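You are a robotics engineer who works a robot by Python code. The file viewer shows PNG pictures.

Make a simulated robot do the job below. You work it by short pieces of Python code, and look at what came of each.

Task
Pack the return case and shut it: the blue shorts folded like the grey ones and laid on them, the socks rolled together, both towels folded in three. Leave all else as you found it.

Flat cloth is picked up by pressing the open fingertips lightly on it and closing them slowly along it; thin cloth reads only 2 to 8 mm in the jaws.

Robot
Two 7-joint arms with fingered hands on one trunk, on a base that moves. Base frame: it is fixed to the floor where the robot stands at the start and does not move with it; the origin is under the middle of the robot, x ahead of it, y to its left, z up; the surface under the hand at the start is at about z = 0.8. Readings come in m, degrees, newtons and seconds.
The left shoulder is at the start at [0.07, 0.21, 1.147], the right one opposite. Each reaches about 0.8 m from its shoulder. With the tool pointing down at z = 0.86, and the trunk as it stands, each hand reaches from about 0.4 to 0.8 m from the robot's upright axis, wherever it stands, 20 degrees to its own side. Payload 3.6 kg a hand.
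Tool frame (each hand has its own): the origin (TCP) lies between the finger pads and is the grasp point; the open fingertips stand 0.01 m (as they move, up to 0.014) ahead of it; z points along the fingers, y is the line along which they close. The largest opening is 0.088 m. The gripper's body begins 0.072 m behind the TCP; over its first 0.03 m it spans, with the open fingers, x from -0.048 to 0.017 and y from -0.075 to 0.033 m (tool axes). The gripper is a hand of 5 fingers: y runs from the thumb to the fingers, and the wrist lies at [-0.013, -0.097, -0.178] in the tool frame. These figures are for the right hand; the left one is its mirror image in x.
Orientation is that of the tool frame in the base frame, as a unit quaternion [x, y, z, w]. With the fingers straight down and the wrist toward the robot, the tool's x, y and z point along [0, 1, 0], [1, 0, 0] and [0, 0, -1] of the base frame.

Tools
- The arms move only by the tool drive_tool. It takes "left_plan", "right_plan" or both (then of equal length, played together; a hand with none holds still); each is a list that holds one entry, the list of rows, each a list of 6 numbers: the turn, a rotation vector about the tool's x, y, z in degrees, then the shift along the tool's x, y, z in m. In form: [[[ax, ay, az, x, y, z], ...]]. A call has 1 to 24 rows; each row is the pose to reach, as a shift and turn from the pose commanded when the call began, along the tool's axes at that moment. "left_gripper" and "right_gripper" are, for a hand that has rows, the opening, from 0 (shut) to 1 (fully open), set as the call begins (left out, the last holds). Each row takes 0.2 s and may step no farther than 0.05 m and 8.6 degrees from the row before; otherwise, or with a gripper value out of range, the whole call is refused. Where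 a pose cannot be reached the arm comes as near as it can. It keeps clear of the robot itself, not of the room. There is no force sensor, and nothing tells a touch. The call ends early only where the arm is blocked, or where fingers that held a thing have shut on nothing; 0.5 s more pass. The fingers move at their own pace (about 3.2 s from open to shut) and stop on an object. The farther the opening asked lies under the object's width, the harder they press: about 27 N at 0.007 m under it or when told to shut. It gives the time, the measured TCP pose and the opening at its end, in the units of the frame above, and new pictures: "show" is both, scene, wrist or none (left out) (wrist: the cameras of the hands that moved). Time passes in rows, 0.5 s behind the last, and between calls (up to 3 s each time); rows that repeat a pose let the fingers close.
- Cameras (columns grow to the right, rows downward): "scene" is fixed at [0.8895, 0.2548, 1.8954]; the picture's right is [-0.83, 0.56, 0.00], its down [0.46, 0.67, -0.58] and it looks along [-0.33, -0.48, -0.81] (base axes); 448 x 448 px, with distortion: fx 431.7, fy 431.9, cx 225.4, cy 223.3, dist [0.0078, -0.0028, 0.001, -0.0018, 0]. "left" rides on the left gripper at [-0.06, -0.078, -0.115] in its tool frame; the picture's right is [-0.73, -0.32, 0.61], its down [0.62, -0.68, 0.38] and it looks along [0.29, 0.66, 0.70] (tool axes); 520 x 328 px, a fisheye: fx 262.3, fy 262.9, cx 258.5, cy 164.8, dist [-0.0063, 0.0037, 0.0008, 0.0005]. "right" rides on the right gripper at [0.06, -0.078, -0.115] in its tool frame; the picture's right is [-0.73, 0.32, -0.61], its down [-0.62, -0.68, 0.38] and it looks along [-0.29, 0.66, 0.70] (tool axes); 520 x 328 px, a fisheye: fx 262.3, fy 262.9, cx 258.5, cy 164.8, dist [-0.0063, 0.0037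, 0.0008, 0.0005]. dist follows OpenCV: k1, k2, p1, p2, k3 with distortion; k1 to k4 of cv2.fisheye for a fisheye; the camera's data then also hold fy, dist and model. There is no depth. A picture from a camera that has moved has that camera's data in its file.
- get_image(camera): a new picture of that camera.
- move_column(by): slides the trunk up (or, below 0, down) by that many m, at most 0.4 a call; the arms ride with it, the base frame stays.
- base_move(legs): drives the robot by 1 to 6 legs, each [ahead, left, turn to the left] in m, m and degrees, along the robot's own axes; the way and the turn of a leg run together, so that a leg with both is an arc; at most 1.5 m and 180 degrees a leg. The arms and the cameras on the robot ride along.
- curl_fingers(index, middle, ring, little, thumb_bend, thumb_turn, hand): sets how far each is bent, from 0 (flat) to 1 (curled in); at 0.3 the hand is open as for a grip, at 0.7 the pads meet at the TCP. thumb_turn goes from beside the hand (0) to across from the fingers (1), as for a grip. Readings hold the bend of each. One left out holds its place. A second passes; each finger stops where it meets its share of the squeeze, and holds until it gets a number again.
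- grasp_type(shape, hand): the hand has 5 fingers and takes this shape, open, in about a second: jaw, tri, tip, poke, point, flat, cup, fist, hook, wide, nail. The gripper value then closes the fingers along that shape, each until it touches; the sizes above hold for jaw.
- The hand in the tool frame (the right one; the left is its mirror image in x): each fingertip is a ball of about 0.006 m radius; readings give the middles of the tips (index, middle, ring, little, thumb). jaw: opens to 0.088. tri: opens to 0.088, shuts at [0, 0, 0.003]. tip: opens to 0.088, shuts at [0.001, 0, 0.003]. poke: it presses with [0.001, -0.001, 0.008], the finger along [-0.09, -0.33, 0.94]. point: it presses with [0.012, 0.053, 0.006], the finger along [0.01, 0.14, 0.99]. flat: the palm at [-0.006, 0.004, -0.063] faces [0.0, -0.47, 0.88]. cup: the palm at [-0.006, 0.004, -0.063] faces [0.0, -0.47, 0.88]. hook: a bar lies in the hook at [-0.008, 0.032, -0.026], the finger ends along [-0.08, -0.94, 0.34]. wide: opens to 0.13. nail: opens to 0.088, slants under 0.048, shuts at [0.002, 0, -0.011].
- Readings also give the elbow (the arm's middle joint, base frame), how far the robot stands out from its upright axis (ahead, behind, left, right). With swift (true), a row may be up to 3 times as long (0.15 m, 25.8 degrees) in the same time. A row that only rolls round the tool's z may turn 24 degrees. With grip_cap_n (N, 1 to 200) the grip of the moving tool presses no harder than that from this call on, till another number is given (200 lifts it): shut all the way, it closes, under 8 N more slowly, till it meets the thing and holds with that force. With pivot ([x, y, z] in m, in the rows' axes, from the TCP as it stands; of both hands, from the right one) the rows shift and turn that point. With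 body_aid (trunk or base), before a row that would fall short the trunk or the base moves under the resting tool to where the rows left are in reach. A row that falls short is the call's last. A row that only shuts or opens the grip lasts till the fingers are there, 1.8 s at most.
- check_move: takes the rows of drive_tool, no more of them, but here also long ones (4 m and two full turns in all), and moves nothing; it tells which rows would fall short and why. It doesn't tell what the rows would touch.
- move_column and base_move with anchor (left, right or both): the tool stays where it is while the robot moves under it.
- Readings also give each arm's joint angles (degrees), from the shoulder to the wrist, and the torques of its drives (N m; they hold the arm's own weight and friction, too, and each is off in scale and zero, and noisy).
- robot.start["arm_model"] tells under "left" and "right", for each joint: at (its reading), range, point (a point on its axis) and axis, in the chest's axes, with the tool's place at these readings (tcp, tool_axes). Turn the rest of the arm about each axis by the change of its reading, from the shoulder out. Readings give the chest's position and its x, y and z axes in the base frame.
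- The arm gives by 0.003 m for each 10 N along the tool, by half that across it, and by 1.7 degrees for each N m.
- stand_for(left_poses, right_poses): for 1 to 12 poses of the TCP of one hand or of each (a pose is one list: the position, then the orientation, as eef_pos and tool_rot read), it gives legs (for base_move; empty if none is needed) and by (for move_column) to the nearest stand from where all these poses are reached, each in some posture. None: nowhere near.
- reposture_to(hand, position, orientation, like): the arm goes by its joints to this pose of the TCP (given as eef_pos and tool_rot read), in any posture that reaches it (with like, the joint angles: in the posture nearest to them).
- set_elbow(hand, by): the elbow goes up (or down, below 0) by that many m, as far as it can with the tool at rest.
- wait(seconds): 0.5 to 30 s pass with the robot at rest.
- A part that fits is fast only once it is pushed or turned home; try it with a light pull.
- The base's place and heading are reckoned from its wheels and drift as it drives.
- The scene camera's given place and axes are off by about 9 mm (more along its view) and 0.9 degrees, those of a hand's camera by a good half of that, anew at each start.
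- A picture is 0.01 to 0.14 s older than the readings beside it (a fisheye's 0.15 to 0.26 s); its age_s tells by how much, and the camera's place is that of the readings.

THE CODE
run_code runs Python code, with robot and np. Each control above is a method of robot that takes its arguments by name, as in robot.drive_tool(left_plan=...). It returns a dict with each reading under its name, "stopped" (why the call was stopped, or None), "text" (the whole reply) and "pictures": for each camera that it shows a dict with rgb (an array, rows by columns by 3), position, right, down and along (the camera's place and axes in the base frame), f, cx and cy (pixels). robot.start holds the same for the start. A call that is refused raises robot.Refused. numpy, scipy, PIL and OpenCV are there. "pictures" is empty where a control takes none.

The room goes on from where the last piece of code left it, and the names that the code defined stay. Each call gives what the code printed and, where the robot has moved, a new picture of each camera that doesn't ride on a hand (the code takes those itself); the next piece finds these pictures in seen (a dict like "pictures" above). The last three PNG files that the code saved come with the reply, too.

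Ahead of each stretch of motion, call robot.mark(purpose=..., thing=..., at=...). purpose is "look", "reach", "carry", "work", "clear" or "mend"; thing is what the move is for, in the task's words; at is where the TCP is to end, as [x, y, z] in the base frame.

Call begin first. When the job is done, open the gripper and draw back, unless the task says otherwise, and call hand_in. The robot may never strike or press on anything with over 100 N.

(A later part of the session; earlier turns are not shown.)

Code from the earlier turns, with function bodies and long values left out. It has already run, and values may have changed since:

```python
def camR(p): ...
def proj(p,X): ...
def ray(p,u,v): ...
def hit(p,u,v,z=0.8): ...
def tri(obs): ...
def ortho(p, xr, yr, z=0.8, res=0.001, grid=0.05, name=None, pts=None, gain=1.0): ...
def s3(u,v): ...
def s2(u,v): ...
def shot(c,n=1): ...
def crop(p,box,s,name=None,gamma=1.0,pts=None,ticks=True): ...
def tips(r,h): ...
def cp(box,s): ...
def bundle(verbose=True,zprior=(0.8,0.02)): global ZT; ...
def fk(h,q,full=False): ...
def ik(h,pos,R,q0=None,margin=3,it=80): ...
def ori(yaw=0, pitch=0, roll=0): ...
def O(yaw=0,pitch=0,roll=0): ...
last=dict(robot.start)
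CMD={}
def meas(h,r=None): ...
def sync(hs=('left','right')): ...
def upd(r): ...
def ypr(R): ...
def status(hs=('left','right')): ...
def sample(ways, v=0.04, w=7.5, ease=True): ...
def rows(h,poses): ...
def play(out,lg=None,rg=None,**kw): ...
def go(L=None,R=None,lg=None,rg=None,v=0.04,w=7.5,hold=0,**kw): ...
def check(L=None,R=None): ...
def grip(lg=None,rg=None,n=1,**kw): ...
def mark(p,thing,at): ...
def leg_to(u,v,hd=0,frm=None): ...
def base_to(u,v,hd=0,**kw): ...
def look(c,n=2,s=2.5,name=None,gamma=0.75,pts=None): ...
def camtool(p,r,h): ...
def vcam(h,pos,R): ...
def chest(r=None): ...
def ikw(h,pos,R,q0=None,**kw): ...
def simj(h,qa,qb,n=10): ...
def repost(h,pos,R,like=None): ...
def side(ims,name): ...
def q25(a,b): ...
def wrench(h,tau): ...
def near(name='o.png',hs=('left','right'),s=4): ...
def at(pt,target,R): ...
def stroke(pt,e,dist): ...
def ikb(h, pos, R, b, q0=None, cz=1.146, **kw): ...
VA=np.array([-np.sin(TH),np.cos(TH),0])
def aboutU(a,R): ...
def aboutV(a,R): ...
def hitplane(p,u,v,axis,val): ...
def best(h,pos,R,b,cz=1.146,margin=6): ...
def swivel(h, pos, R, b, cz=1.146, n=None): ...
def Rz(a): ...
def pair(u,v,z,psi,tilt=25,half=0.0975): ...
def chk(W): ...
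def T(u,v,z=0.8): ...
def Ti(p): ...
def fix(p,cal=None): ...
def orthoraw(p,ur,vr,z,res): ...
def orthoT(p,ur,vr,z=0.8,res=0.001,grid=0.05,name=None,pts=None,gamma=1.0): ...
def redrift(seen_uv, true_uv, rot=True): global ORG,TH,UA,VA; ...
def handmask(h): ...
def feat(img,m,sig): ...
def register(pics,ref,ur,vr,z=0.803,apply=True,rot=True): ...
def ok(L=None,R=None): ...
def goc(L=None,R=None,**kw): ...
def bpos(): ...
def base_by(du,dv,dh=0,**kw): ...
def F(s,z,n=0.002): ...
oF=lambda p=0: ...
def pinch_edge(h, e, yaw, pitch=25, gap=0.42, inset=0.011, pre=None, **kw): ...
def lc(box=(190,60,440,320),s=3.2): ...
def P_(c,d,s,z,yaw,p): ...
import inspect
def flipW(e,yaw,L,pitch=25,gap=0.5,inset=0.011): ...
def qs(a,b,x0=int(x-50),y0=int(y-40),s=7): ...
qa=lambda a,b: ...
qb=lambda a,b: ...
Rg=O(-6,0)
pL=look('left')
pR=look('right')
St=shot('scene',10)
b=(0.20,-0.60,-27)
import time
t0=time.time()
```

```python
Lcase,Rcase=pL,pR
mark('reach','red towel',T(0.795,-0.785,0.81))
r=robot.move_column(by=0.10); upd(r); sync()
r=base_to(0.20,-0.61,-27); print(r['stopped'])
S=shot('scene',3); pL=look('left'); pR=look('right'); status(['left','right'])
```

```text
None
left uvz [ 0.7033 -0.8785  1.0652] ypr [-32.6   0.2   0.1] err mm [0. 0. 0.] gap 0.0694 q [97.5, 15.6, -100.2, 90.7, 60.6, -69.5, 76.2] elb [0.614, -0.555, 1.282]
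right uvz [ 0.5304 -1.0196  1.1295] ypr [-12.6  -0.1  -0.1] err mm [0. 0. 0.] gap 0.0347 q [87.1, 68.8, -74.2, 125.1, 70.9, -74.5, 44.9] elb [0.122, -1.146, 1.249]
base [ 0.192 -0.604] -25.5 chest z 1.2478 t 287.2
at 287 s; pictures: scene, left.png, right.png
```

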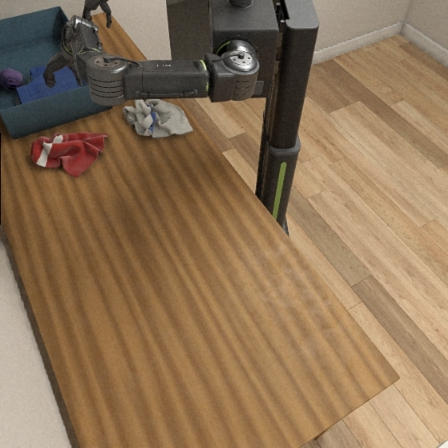

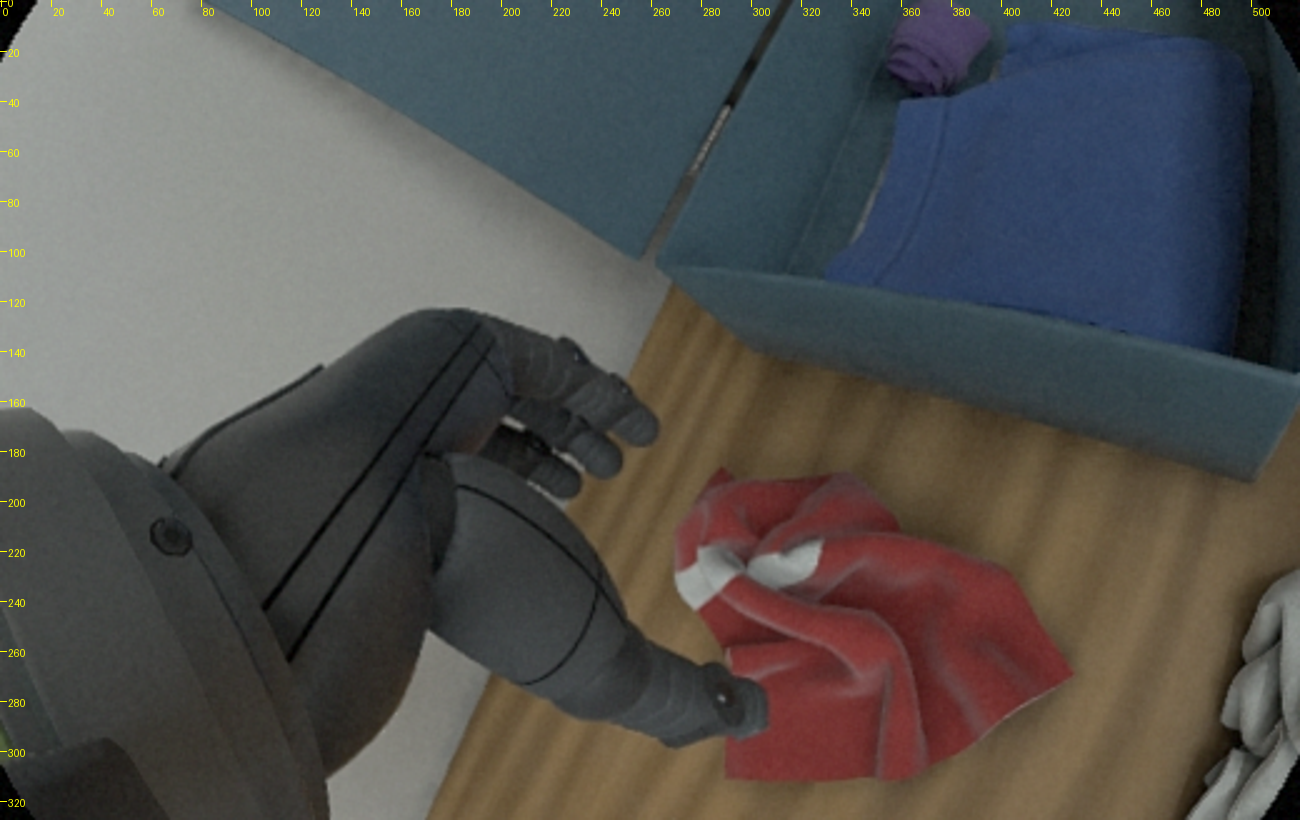

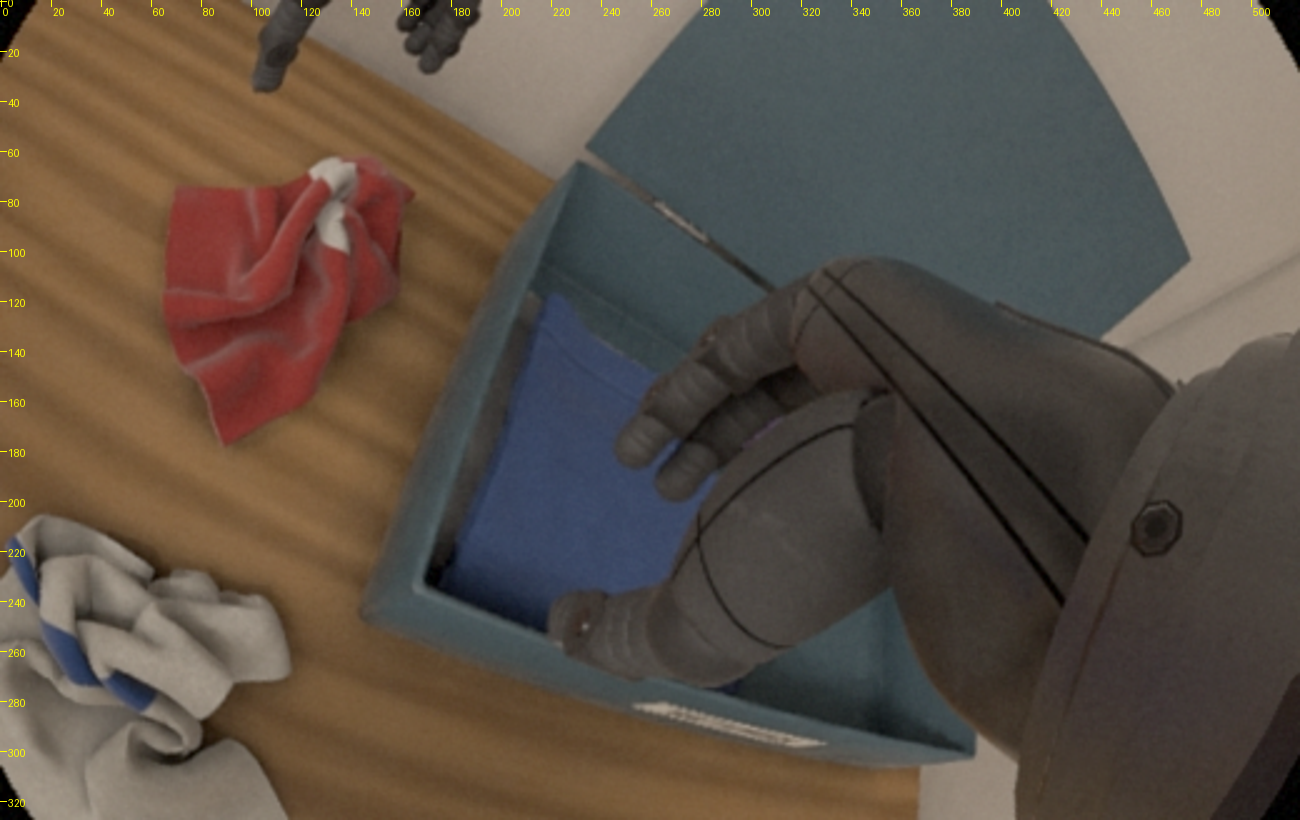

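```python
fL,fR=fix(pL),fix(pR)
pts={}
for nm,a,b in [('left corner',(724,779),(176,186)),('right corner',(1075,674),(224,446)),('third corner',(722,466),(414,194)),('case foot',(1255,482),(360,618))]:
    X,res=tri([(fL,*q25(*a)),(fR,*q25(*b))]); print(nm,Ti(X).round(3),res, Ti(hit(fL,*q25(*a),0.803)).round(3), Ti(hit(fR,*q25(*b),0.803)).round(3)); pts[nm]=Ti(X)
fS=fix(St)
print([Ti(hit(fS,*a,0.803)).round(3) for a in [(20+678/12-.5,120+697/12-.5),(20+1062/12-.5,120+180/12-.5),(563/5-.5,542/5-.5)]])
a=orthoT(fL,(0.58,0.95),(-1.08,-0.72),0.805,0.0006,gamma=0.7); b=orthoT(fR,(0.58,0.95),(-1.08,-0.72),0.805,0.0006,gamma=0.7); side([a,b],'a.png')
print('lid corners', Ti(hitplane(fR,*q25(1192,260),T(1,-1.62,1),VA)) if 'hitplane' in globals() else None); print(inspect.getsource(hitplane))
```

```text
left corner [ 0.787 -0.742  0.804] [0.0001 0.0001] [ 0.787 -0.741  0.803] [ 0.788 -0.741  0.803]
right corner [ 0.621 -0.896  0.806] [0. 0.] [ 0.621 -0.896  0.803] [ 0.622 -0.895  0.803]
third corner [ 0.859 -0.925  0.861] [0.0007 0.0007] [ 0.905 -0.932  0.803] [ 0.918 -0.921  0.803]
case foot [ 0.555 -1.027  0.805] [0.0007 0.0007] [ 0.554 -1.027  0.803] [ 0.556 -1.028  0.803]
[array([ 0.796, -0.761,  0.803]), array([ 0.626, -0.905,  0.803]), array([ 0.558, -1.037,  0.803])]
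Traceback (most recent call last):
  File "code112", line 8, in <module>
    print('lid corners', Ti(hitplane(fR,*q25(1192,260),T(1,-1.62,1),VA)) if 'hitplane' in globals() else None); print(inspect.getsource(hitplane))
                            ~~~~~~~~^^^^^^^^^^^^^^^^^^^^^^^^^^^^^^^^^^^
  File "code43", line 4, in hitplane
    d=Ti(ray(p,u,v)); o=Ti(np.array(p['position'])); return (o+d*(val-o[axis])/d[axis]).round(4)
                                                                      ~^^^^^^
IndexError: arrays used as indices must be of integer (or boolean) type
at 287 s; pictures: a.png
```

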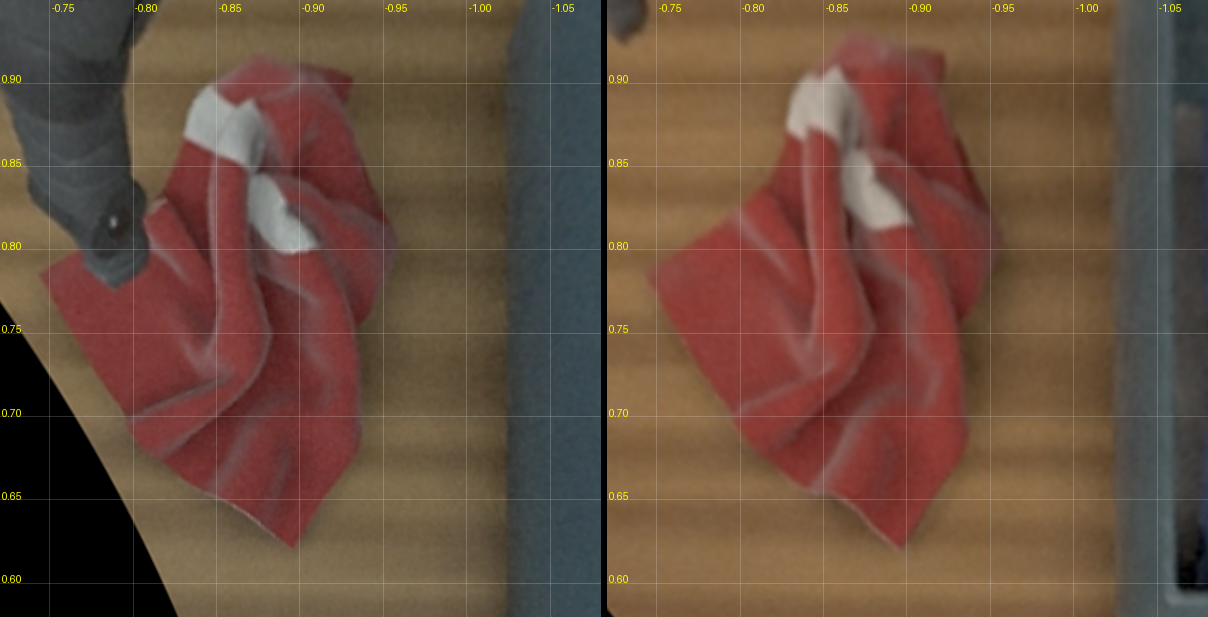

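```python
def dv(a): return np.array([np.cos(np.radians(a)),np.sin(np.radians(a))])
old=[T(0.787,-0.742),T(0.621,-0.896)]
redrift([(0.787,-0.742),(0.621,-0.896),(0.555,-1.027)],[(0.795,-0.757),(0.626,-0.905),(0.558,-1.037)],rot=False)
kL,kR=[Ti(o)[:2] for o in old]; print(kL,kR)
cL=kL+0.013*dv(-148)+0.018*dv(-82); cR=kR+0.013*dv(56)+0.018*dv(-10)
RL,RR=O(-82,2),O(-10,2)
WL=[(T(*(cL+[-0.02,-0.02]),0.93),O(-68,2)),(T(*cL,0.85),RL),(T(*cL,0.8097),RL)]
WR=[(T(*(cR+[-0.025,-0.03]),0.96),RR),(T(*cR,0.85),RR),(T(*cR,0.8097),RR)]
print(ok(WL,WR))
mark('reach','red towel',WL[-1][0])
goc(L=WL[:2],R=WR[:2],lg=0.5,rg=0.5,v=[0.045,0.035])
pL=look('left'); pR=look('right'); status(['left','right'])
```

```text
TH -1.94 ORG [-0.0169  0.0017  0.    ] res mm [[2.5, -3.8], [-0.3, 2.3], [-2.3, 1.4]]
[ 0.79233333 -0.75333333] [ 0.62633333 -0.90733333]
True
left uvz [ 0.784  -0.7783  0.8503] ypr [-82.1   2.1  -0.2] err mm [ 0.2 -0.2  0.3] gap 0.0431 q [71.2, 31.3, -101.0, 68.4, 103.4, -28.7, -31.8] elb [0.614, -0.465, 1.153]
right uvz [ 0.6513 -0.8994  0.85  ] ypr [-10.4   1.9  -0. ] err mm [-0.   0.2  0. ] gap 0.0434 q [59.4, 33.0, -91.2, 97.8, 24.3, -56.9, 68.8] elb [0.27, -1.073, 1.108]
base [ 0.197 -0.616] -25.5 chest z 1.2474 t 290.3
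at 290 s; pictures: scene, left.png, right.png
```

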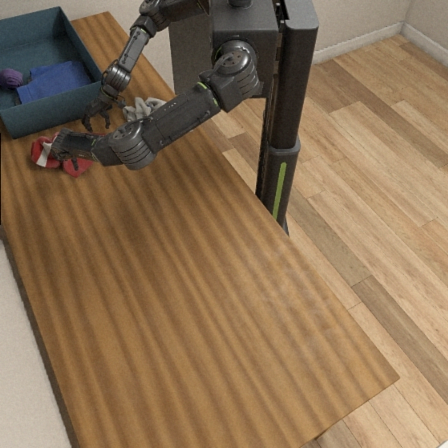

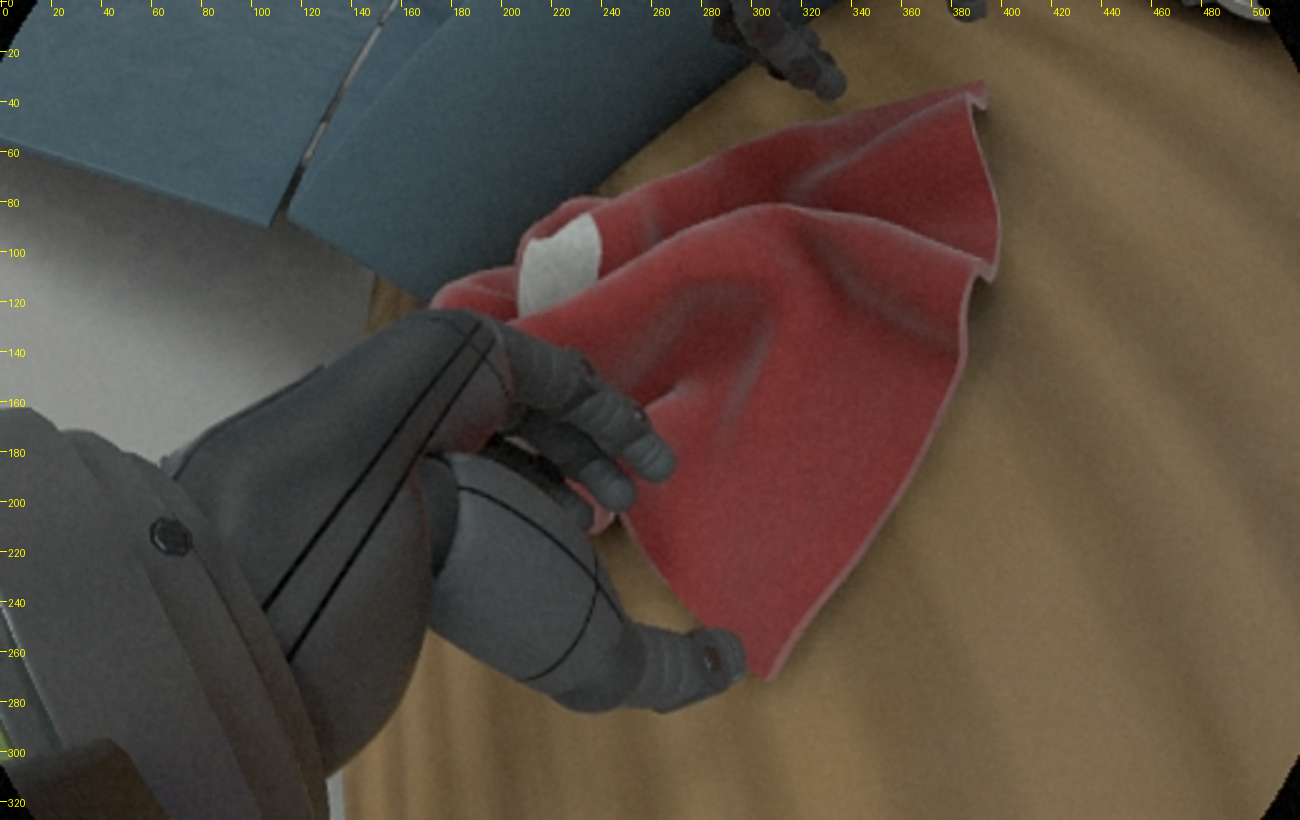

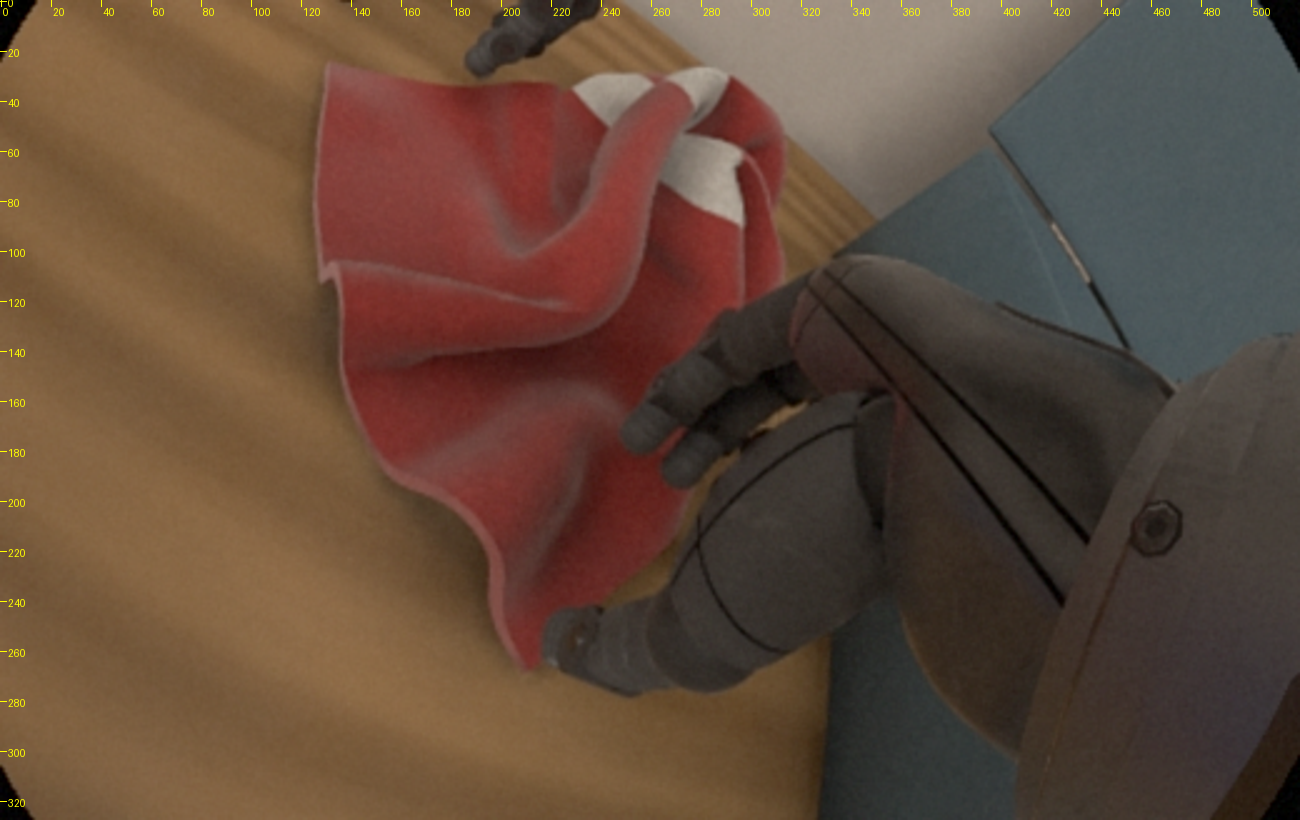

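```python
fL,fR=fix(pL),fix(pR)
for nm,a,b in [('left corner',(770,682),(328,64)),('right corner',(985,108),(528,672))]:
    X,res=tri([(fL,*q25(*a)),(fR,*q25(*b))]); print(nm,Ti(X).round(3),res)
def land(h,pose):
    return [pose[0]+pose[1]@np.array(t) for t in last[h+'_fingertips']]
tl=[Ti(p) for p in land('left',WL[-1])]; tr=[Ti(p) for p in land('right',WR[-1])]
a=orthoT(fL,(0.70,0.88),(-0.87,-0.70),0.804,0.0003,gamma=0.7,pts=tl); b=orthoT(fR,(0.57,0.75),(-0.98,-0.81),0.806,0.0003,gamma=0.7,pts=tr); side([a,b],'a.png')
```

```text
left corner [ 0.791 -0.753  0.804] [0.0002 0.0002]
right corner [ 0.629 -0.913  0.789] [0.0009 0.0009]
at 290 s; pictures: a.png
```

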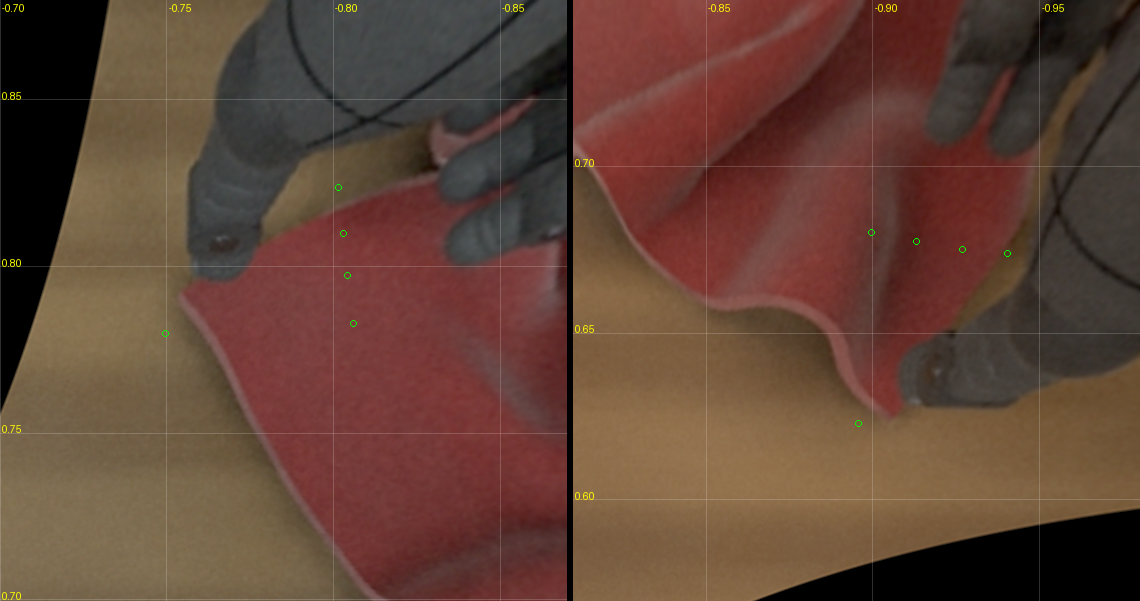

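```python
goc(L=[(T(*cL,0.8103),RL)],R=[(T(*cR,0.8103),RR)],v=0.018)
grip(0,0,n=10); status(['left','right'])
mark('work','red towel',T(0.70,-0.70,1.25))
goc(L=[(T(*cL,0.84),RL),(T(*(cL+[-0.005,0.02]),0.91),O(-72,10))],R=[(T(*cR,0.84),RR),(T(*(cR+[-0.03,0.02]),0.91),O(-12,10))],v=[0.02,0.03])
pL=look('left'); pR=look('right'); status(['left','right'])
```

```text
left uvz [ 0.7839 -0.7786  0.8126] ypr [-82.1   2.2  -0.1] err mm [ 0.1 -0.5  2.3] gap 0.0 q [65.0, 27.9, -97.1, 60.5, 105.9, -28.3, -39.8] elb [0.603, -0.478, 1.124]
right uvz [ 0.6517 -0.8992  0.8126] ypr [-10.4   2.   -0. ] err mm [0.4 0.5 2.3] gap 0.0 q [55.4, 30.7, -91.4, 91.5, 20.4, -52.4, 69.4] elb [0.27, -1.06, 1.089]
base [ 0.197 -0.616] -25.5 chest z 1.2475 t 295.4
left uvz [ 0.7785 -0.7586  0.9105] ypr [-72.    9.8  -0.1] err mm [-0.3 -0.5  0.5] gap 0.0 q [82.6, 41.9, -112.1, 88.6, 77.4, -16.1, 8.6] elb [0.622, -0.413, 1.206]
right uvz [ 0.622  -0.8797  0.9098] ypr [-12.1  10.1  -0.1] err mm [ 0.7 -0.  -0.2] gap 0.0 q [58.4, 38.1, -89.0, 115.6, 13.4, -68.2, 77.0] elb [0.247, -1.088, 1.113]
base [ 0.197 -0.616] -25.5 chest z 1.2487 t 297.7
at 298 s; pictures: scene, left.png, right.png
```

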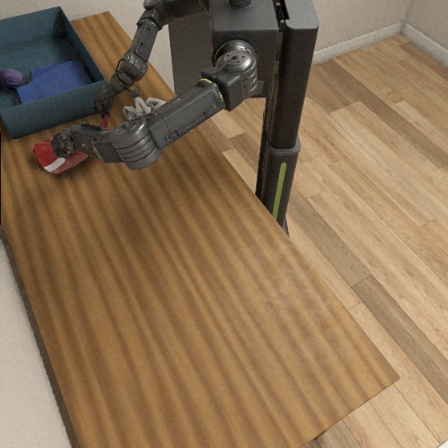

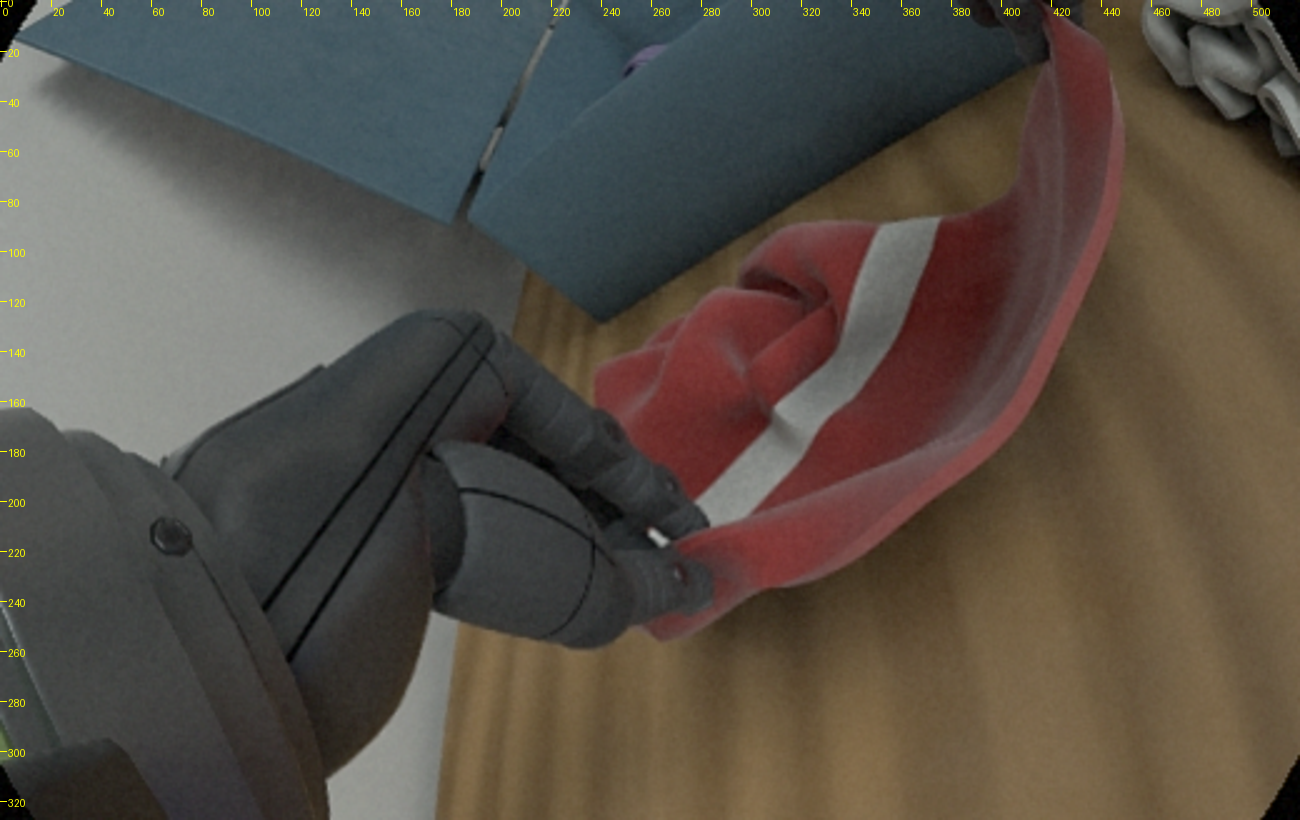

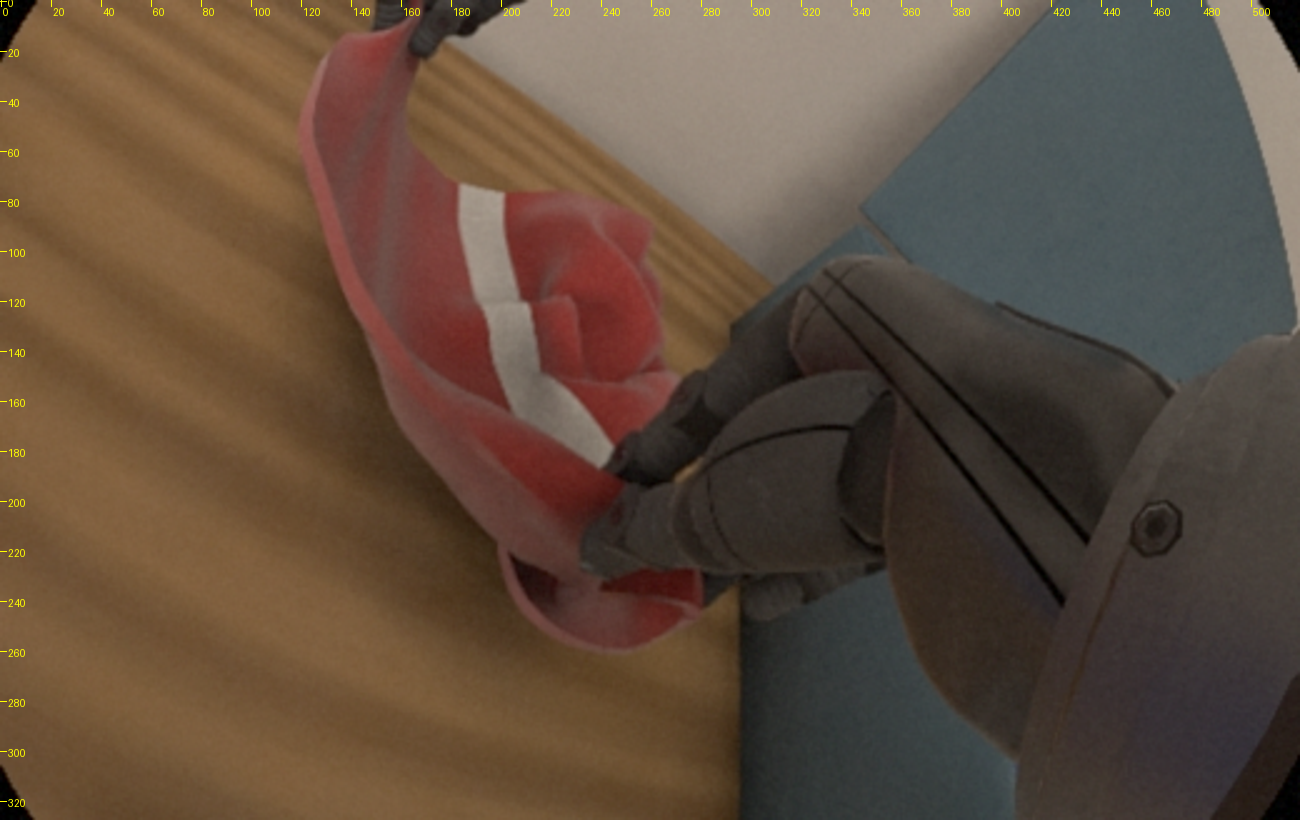

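```python
def B2(a,l,z,yaw=0,pitch=0,roll=0,b=None):
    u,v,h=b or bpos(); p=np.array([u,v])+a*dv(h)+l*dv(h+90)
    return (T(p[0],p[1],z),O(h+yaw,pitch,roll))
def sq(a,z,half,pitch,yw=21,l=0,b=None): return B2(a,l+half,z,-yw,pitch,b=b),B2(a,l-half,z,yw,pitch,b=b)
def go2(P,**kw): return goc(L=[p[0] for p in P],R=[p[1] for p in P],**kw)
def rel(p,b=None):
    u,v,h=b or bpos(); q=Ti(p); d=q[:2]-[u,v]; return np.array([d@dv(h),d@dv(h+90),q[2]]).round(3)
print(rel(CMD['left'][0]),rel(CMD['right'][0]))
P=[(B2(0.61,0.135,1.05,-34,18),B2(0.56,-0.07,1.05,16,18)),sq(0.655,1.26,0.108,36,l=0.03)]
go2(P,v=0.04)
S=shot('scene',3); pL=look('left'); pR=look('right'); status(['left','right'])
crop(S,(0,0,240,240),4,'a.png',gamma=0.8)
```

```text
[0.586 0.122 0.91 ] [ 0.496 -0.056  0.91 ]
left uvz [ 0.847  -0.7719  1.2602] ypr [-46.6  35.8   0. ] err mm [-0.8  1.   0.2] gap 0.0 q [101.8, 49.5, -87.2, 101.4, 50.2, -41.6, 51.8] elb [0.612, -0.374, 1.294]
right uvz [ 0.7556 -0.9673  1.2595] ypr [-4.5 35.9 -0.2] err mm [ 0.7  0.6 -0.5] gap 0.0 q [89.8, 39.6, -71.4, 100.2, 42.6, -52.9, 50.0] elb [0.273, -1.11, 1.256]
base [ 0.197 -0.616] -25.5 chest z 1.2474 t 300.9
at 302 s; pictures: scene, left.png, right.png, a.png
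```

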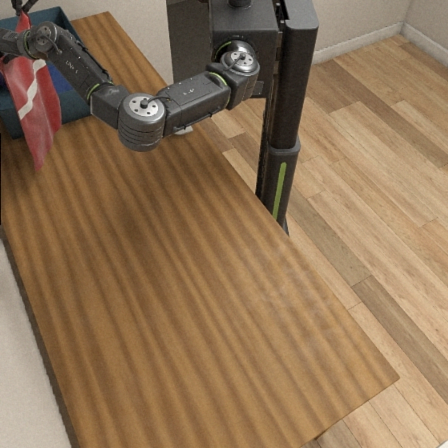

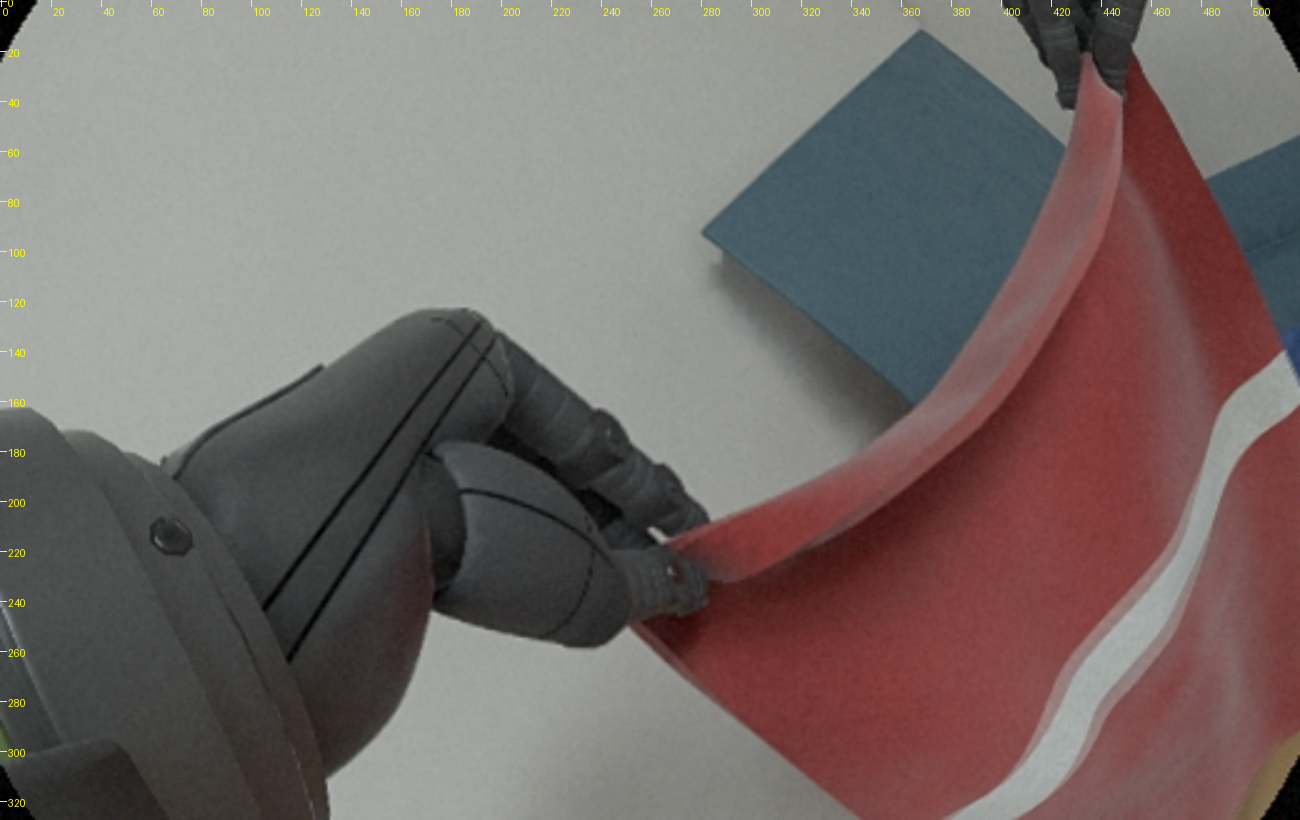

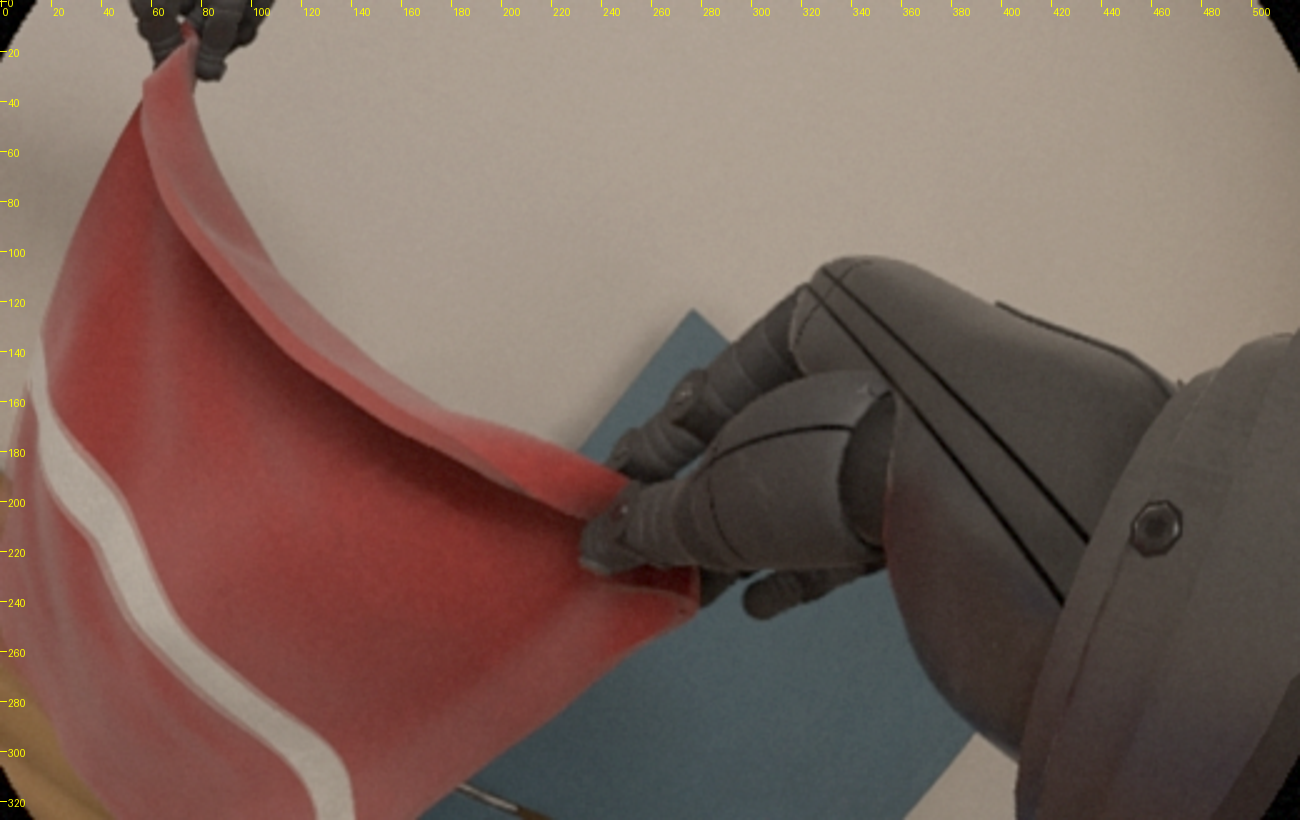

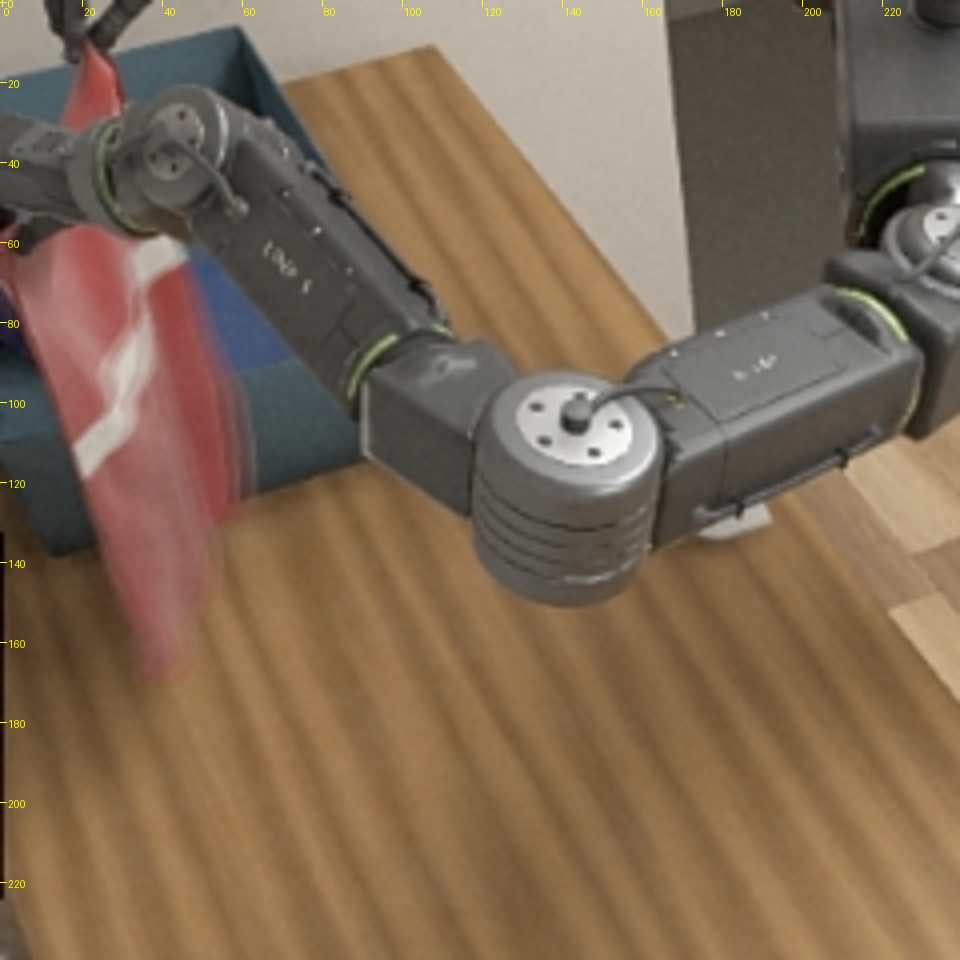

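```python
mark('work','red towel',T(0.87,-0.58,1.26))
r=base_to(0.21,-0.59,0); print(r['stopped'],bpos())
S=shot('scene',1); S=shot('scene',3); status(['left','right'])
crop(S,(0,40,200,280),4,'a.png',gamma=0.8)
```

```text
None (np.float64(0.21435614002131198), np.float64(-0.5880215751798901), np.float64(-0.26457515334361115))
left uvz [ 0.8658 -0.4548  1.2603] ypr [-21.2  35.8  -0.1] err mm [0. 0. 0.] gap 0.0 q [101.8, 49.4, -87.2, 101.4, 50.2, -41.6, 51.8] elb [0.479, -0.181, 1.294]
right uvz [ 0.8662 -0.6704  1.2592] ypr [20.8 36.  -0.2] err mm [0. 0. 0.] gap 0.0 q [89.7, 39.6, -71.4, 100.3, 42.3, -52.8, 50.1] elb [0.485, -0.991, 1.256]
base [ 0.214 -0.588] -0.3 chest z 1.2474 t 304.4
at 305 s; pictures: scene, a.png
```

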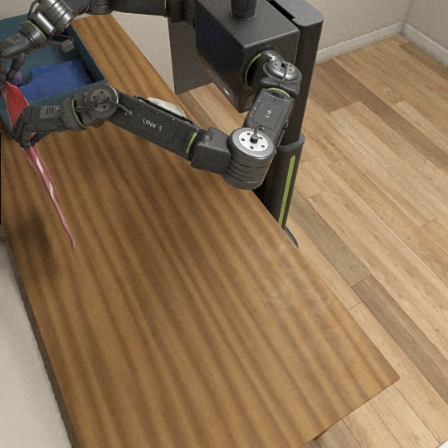

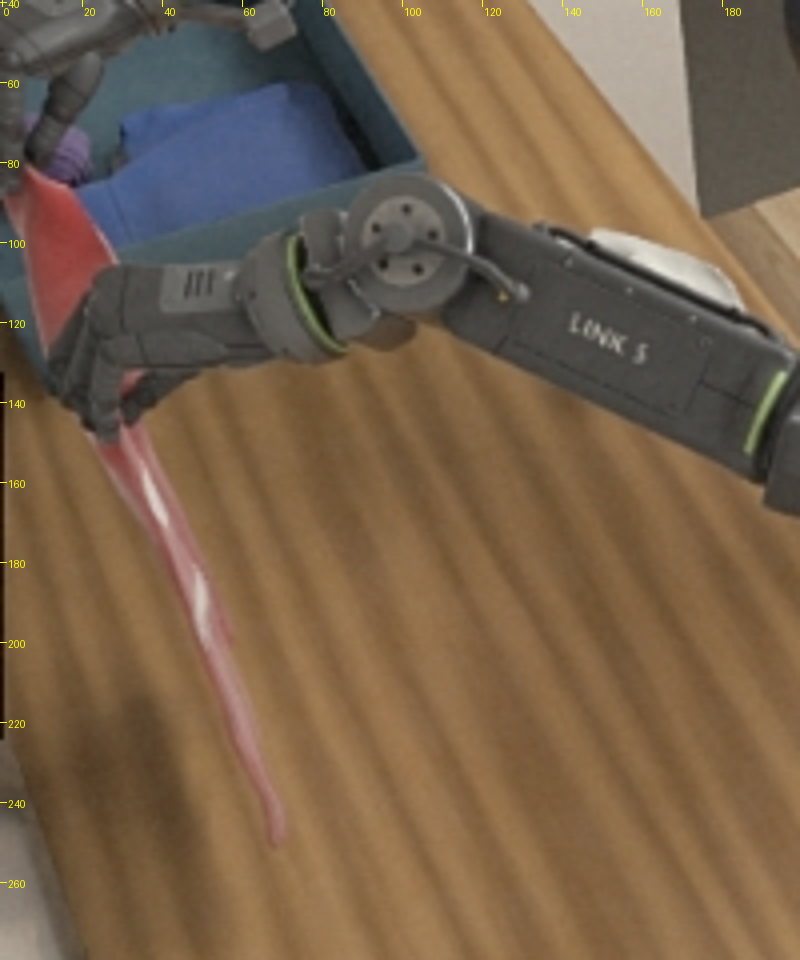

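```python
S=shot('scene',2)
crop(S,(30,180,110,270),8,'a.png',gamma=0.8)
for vv in (-0.425,-0.435,-0.45): print(hitplane(fix(S),69,251.5,1,vv))
print(proj(fix(S),[CMD['left'][0],CMD['right'][0]]))
pL=look('left')
```

```text
[ 0.9269 -0.425   0.8906]
[ 0.9278 -0.435   0.8772]
[ 0.9291 -0.45    0.8572]
[[ 32.4908126  139.04287758]
 [  6.61232854  83.78126568]]
at 307 s; pictures: a.png, left.png
```

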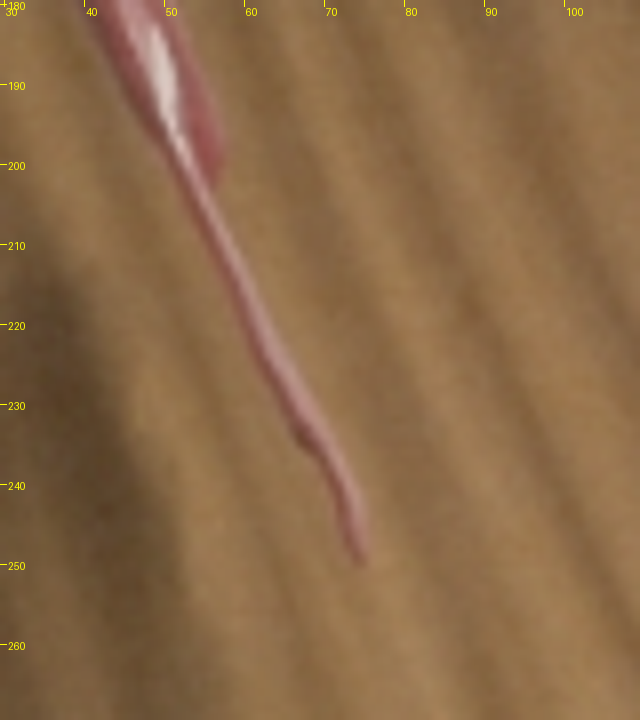

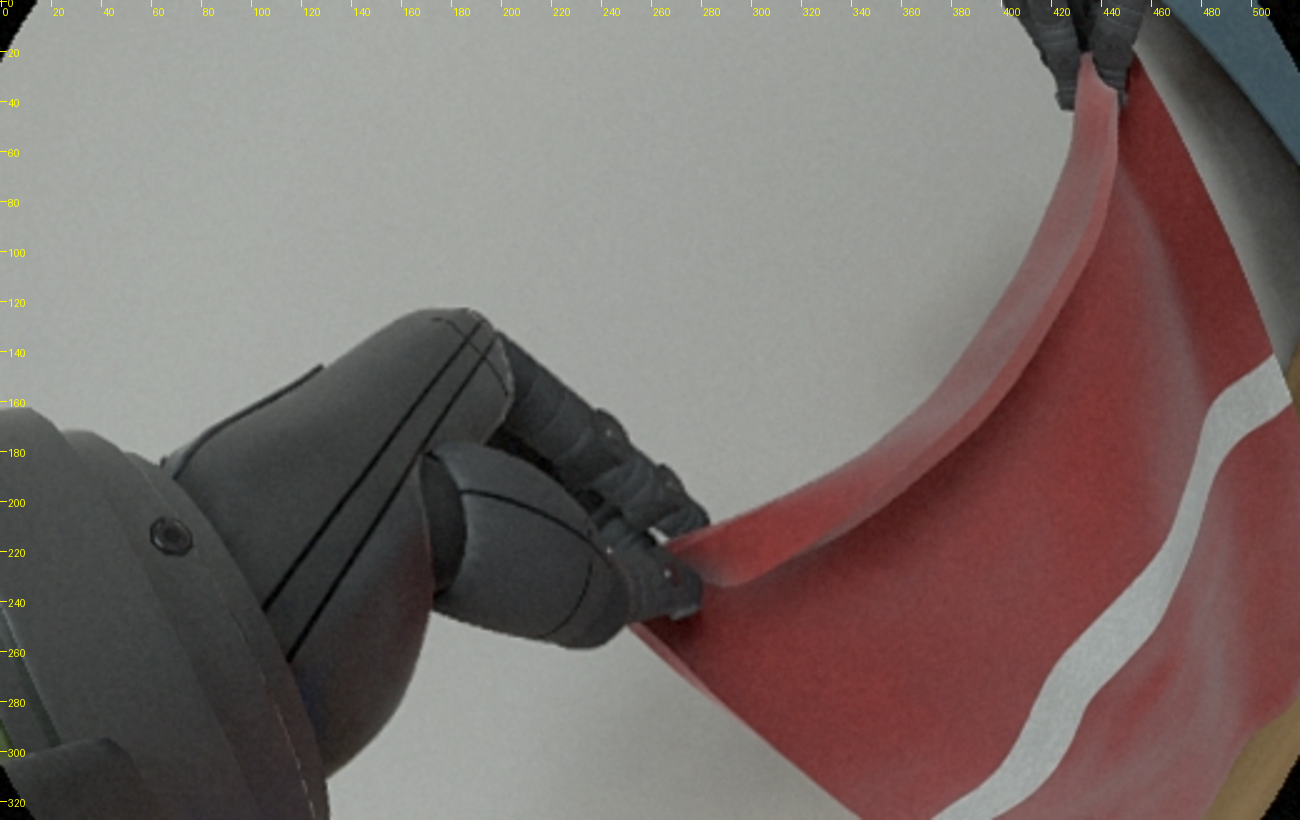

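```python
mark('work','red towel',B2(0.44,0,0.96)[0])
l0=0.025
P=[sq(0.715,1.205,0.112,32,l=l0),sq(0.70,1.185,0.114,30,l=l0),sq(0.645,1.16,0.114,24,l=l0),sq(0.59,1.12,0.114,16,l=l0),sq(0.52,1.055,0.114,5,l=l0),sq(0.45,0.98,0.114,-8,l=l0)]
go2(P,v=[0.025,0.02,0.03,0.035,0.035,0.035])
S=shot('scene',3); pL=look('left'); pR=look('right'); status(['left','right'])
orthoT(fix(S),(0.5,1.02),(-0.82,-0.3),0.803,0.0007,name='a.png',gamma=0.8)
```

```text
left uvz [ 0.6648 -0.4526  0.9803] ypr [-21.   -7.9  -0.1] err mm [-0.2 -1.5  0.3] gap 0.0 q [88.0, 53.4, -103.1, 125.4, 54.5, -62.4, 61.2] elb [0.468, -0.165, 1.233]
right uvz [ 0.664  -0.6786  0.9797] ypr [20.6 -7.7  0.1] err mm [ 0.   0.5 -0.3] gap 0.0 q [77.4, 44.7, -91.2, 123.4, 50.9, -71.8, 63.2] elb [0.463, -1.011, 1.194]
base [ 0.214 -0.588] -0.3 chest z 1.2464 t 310.8
at 311 s; pictures: scene, left.png, right.png, a.png
```

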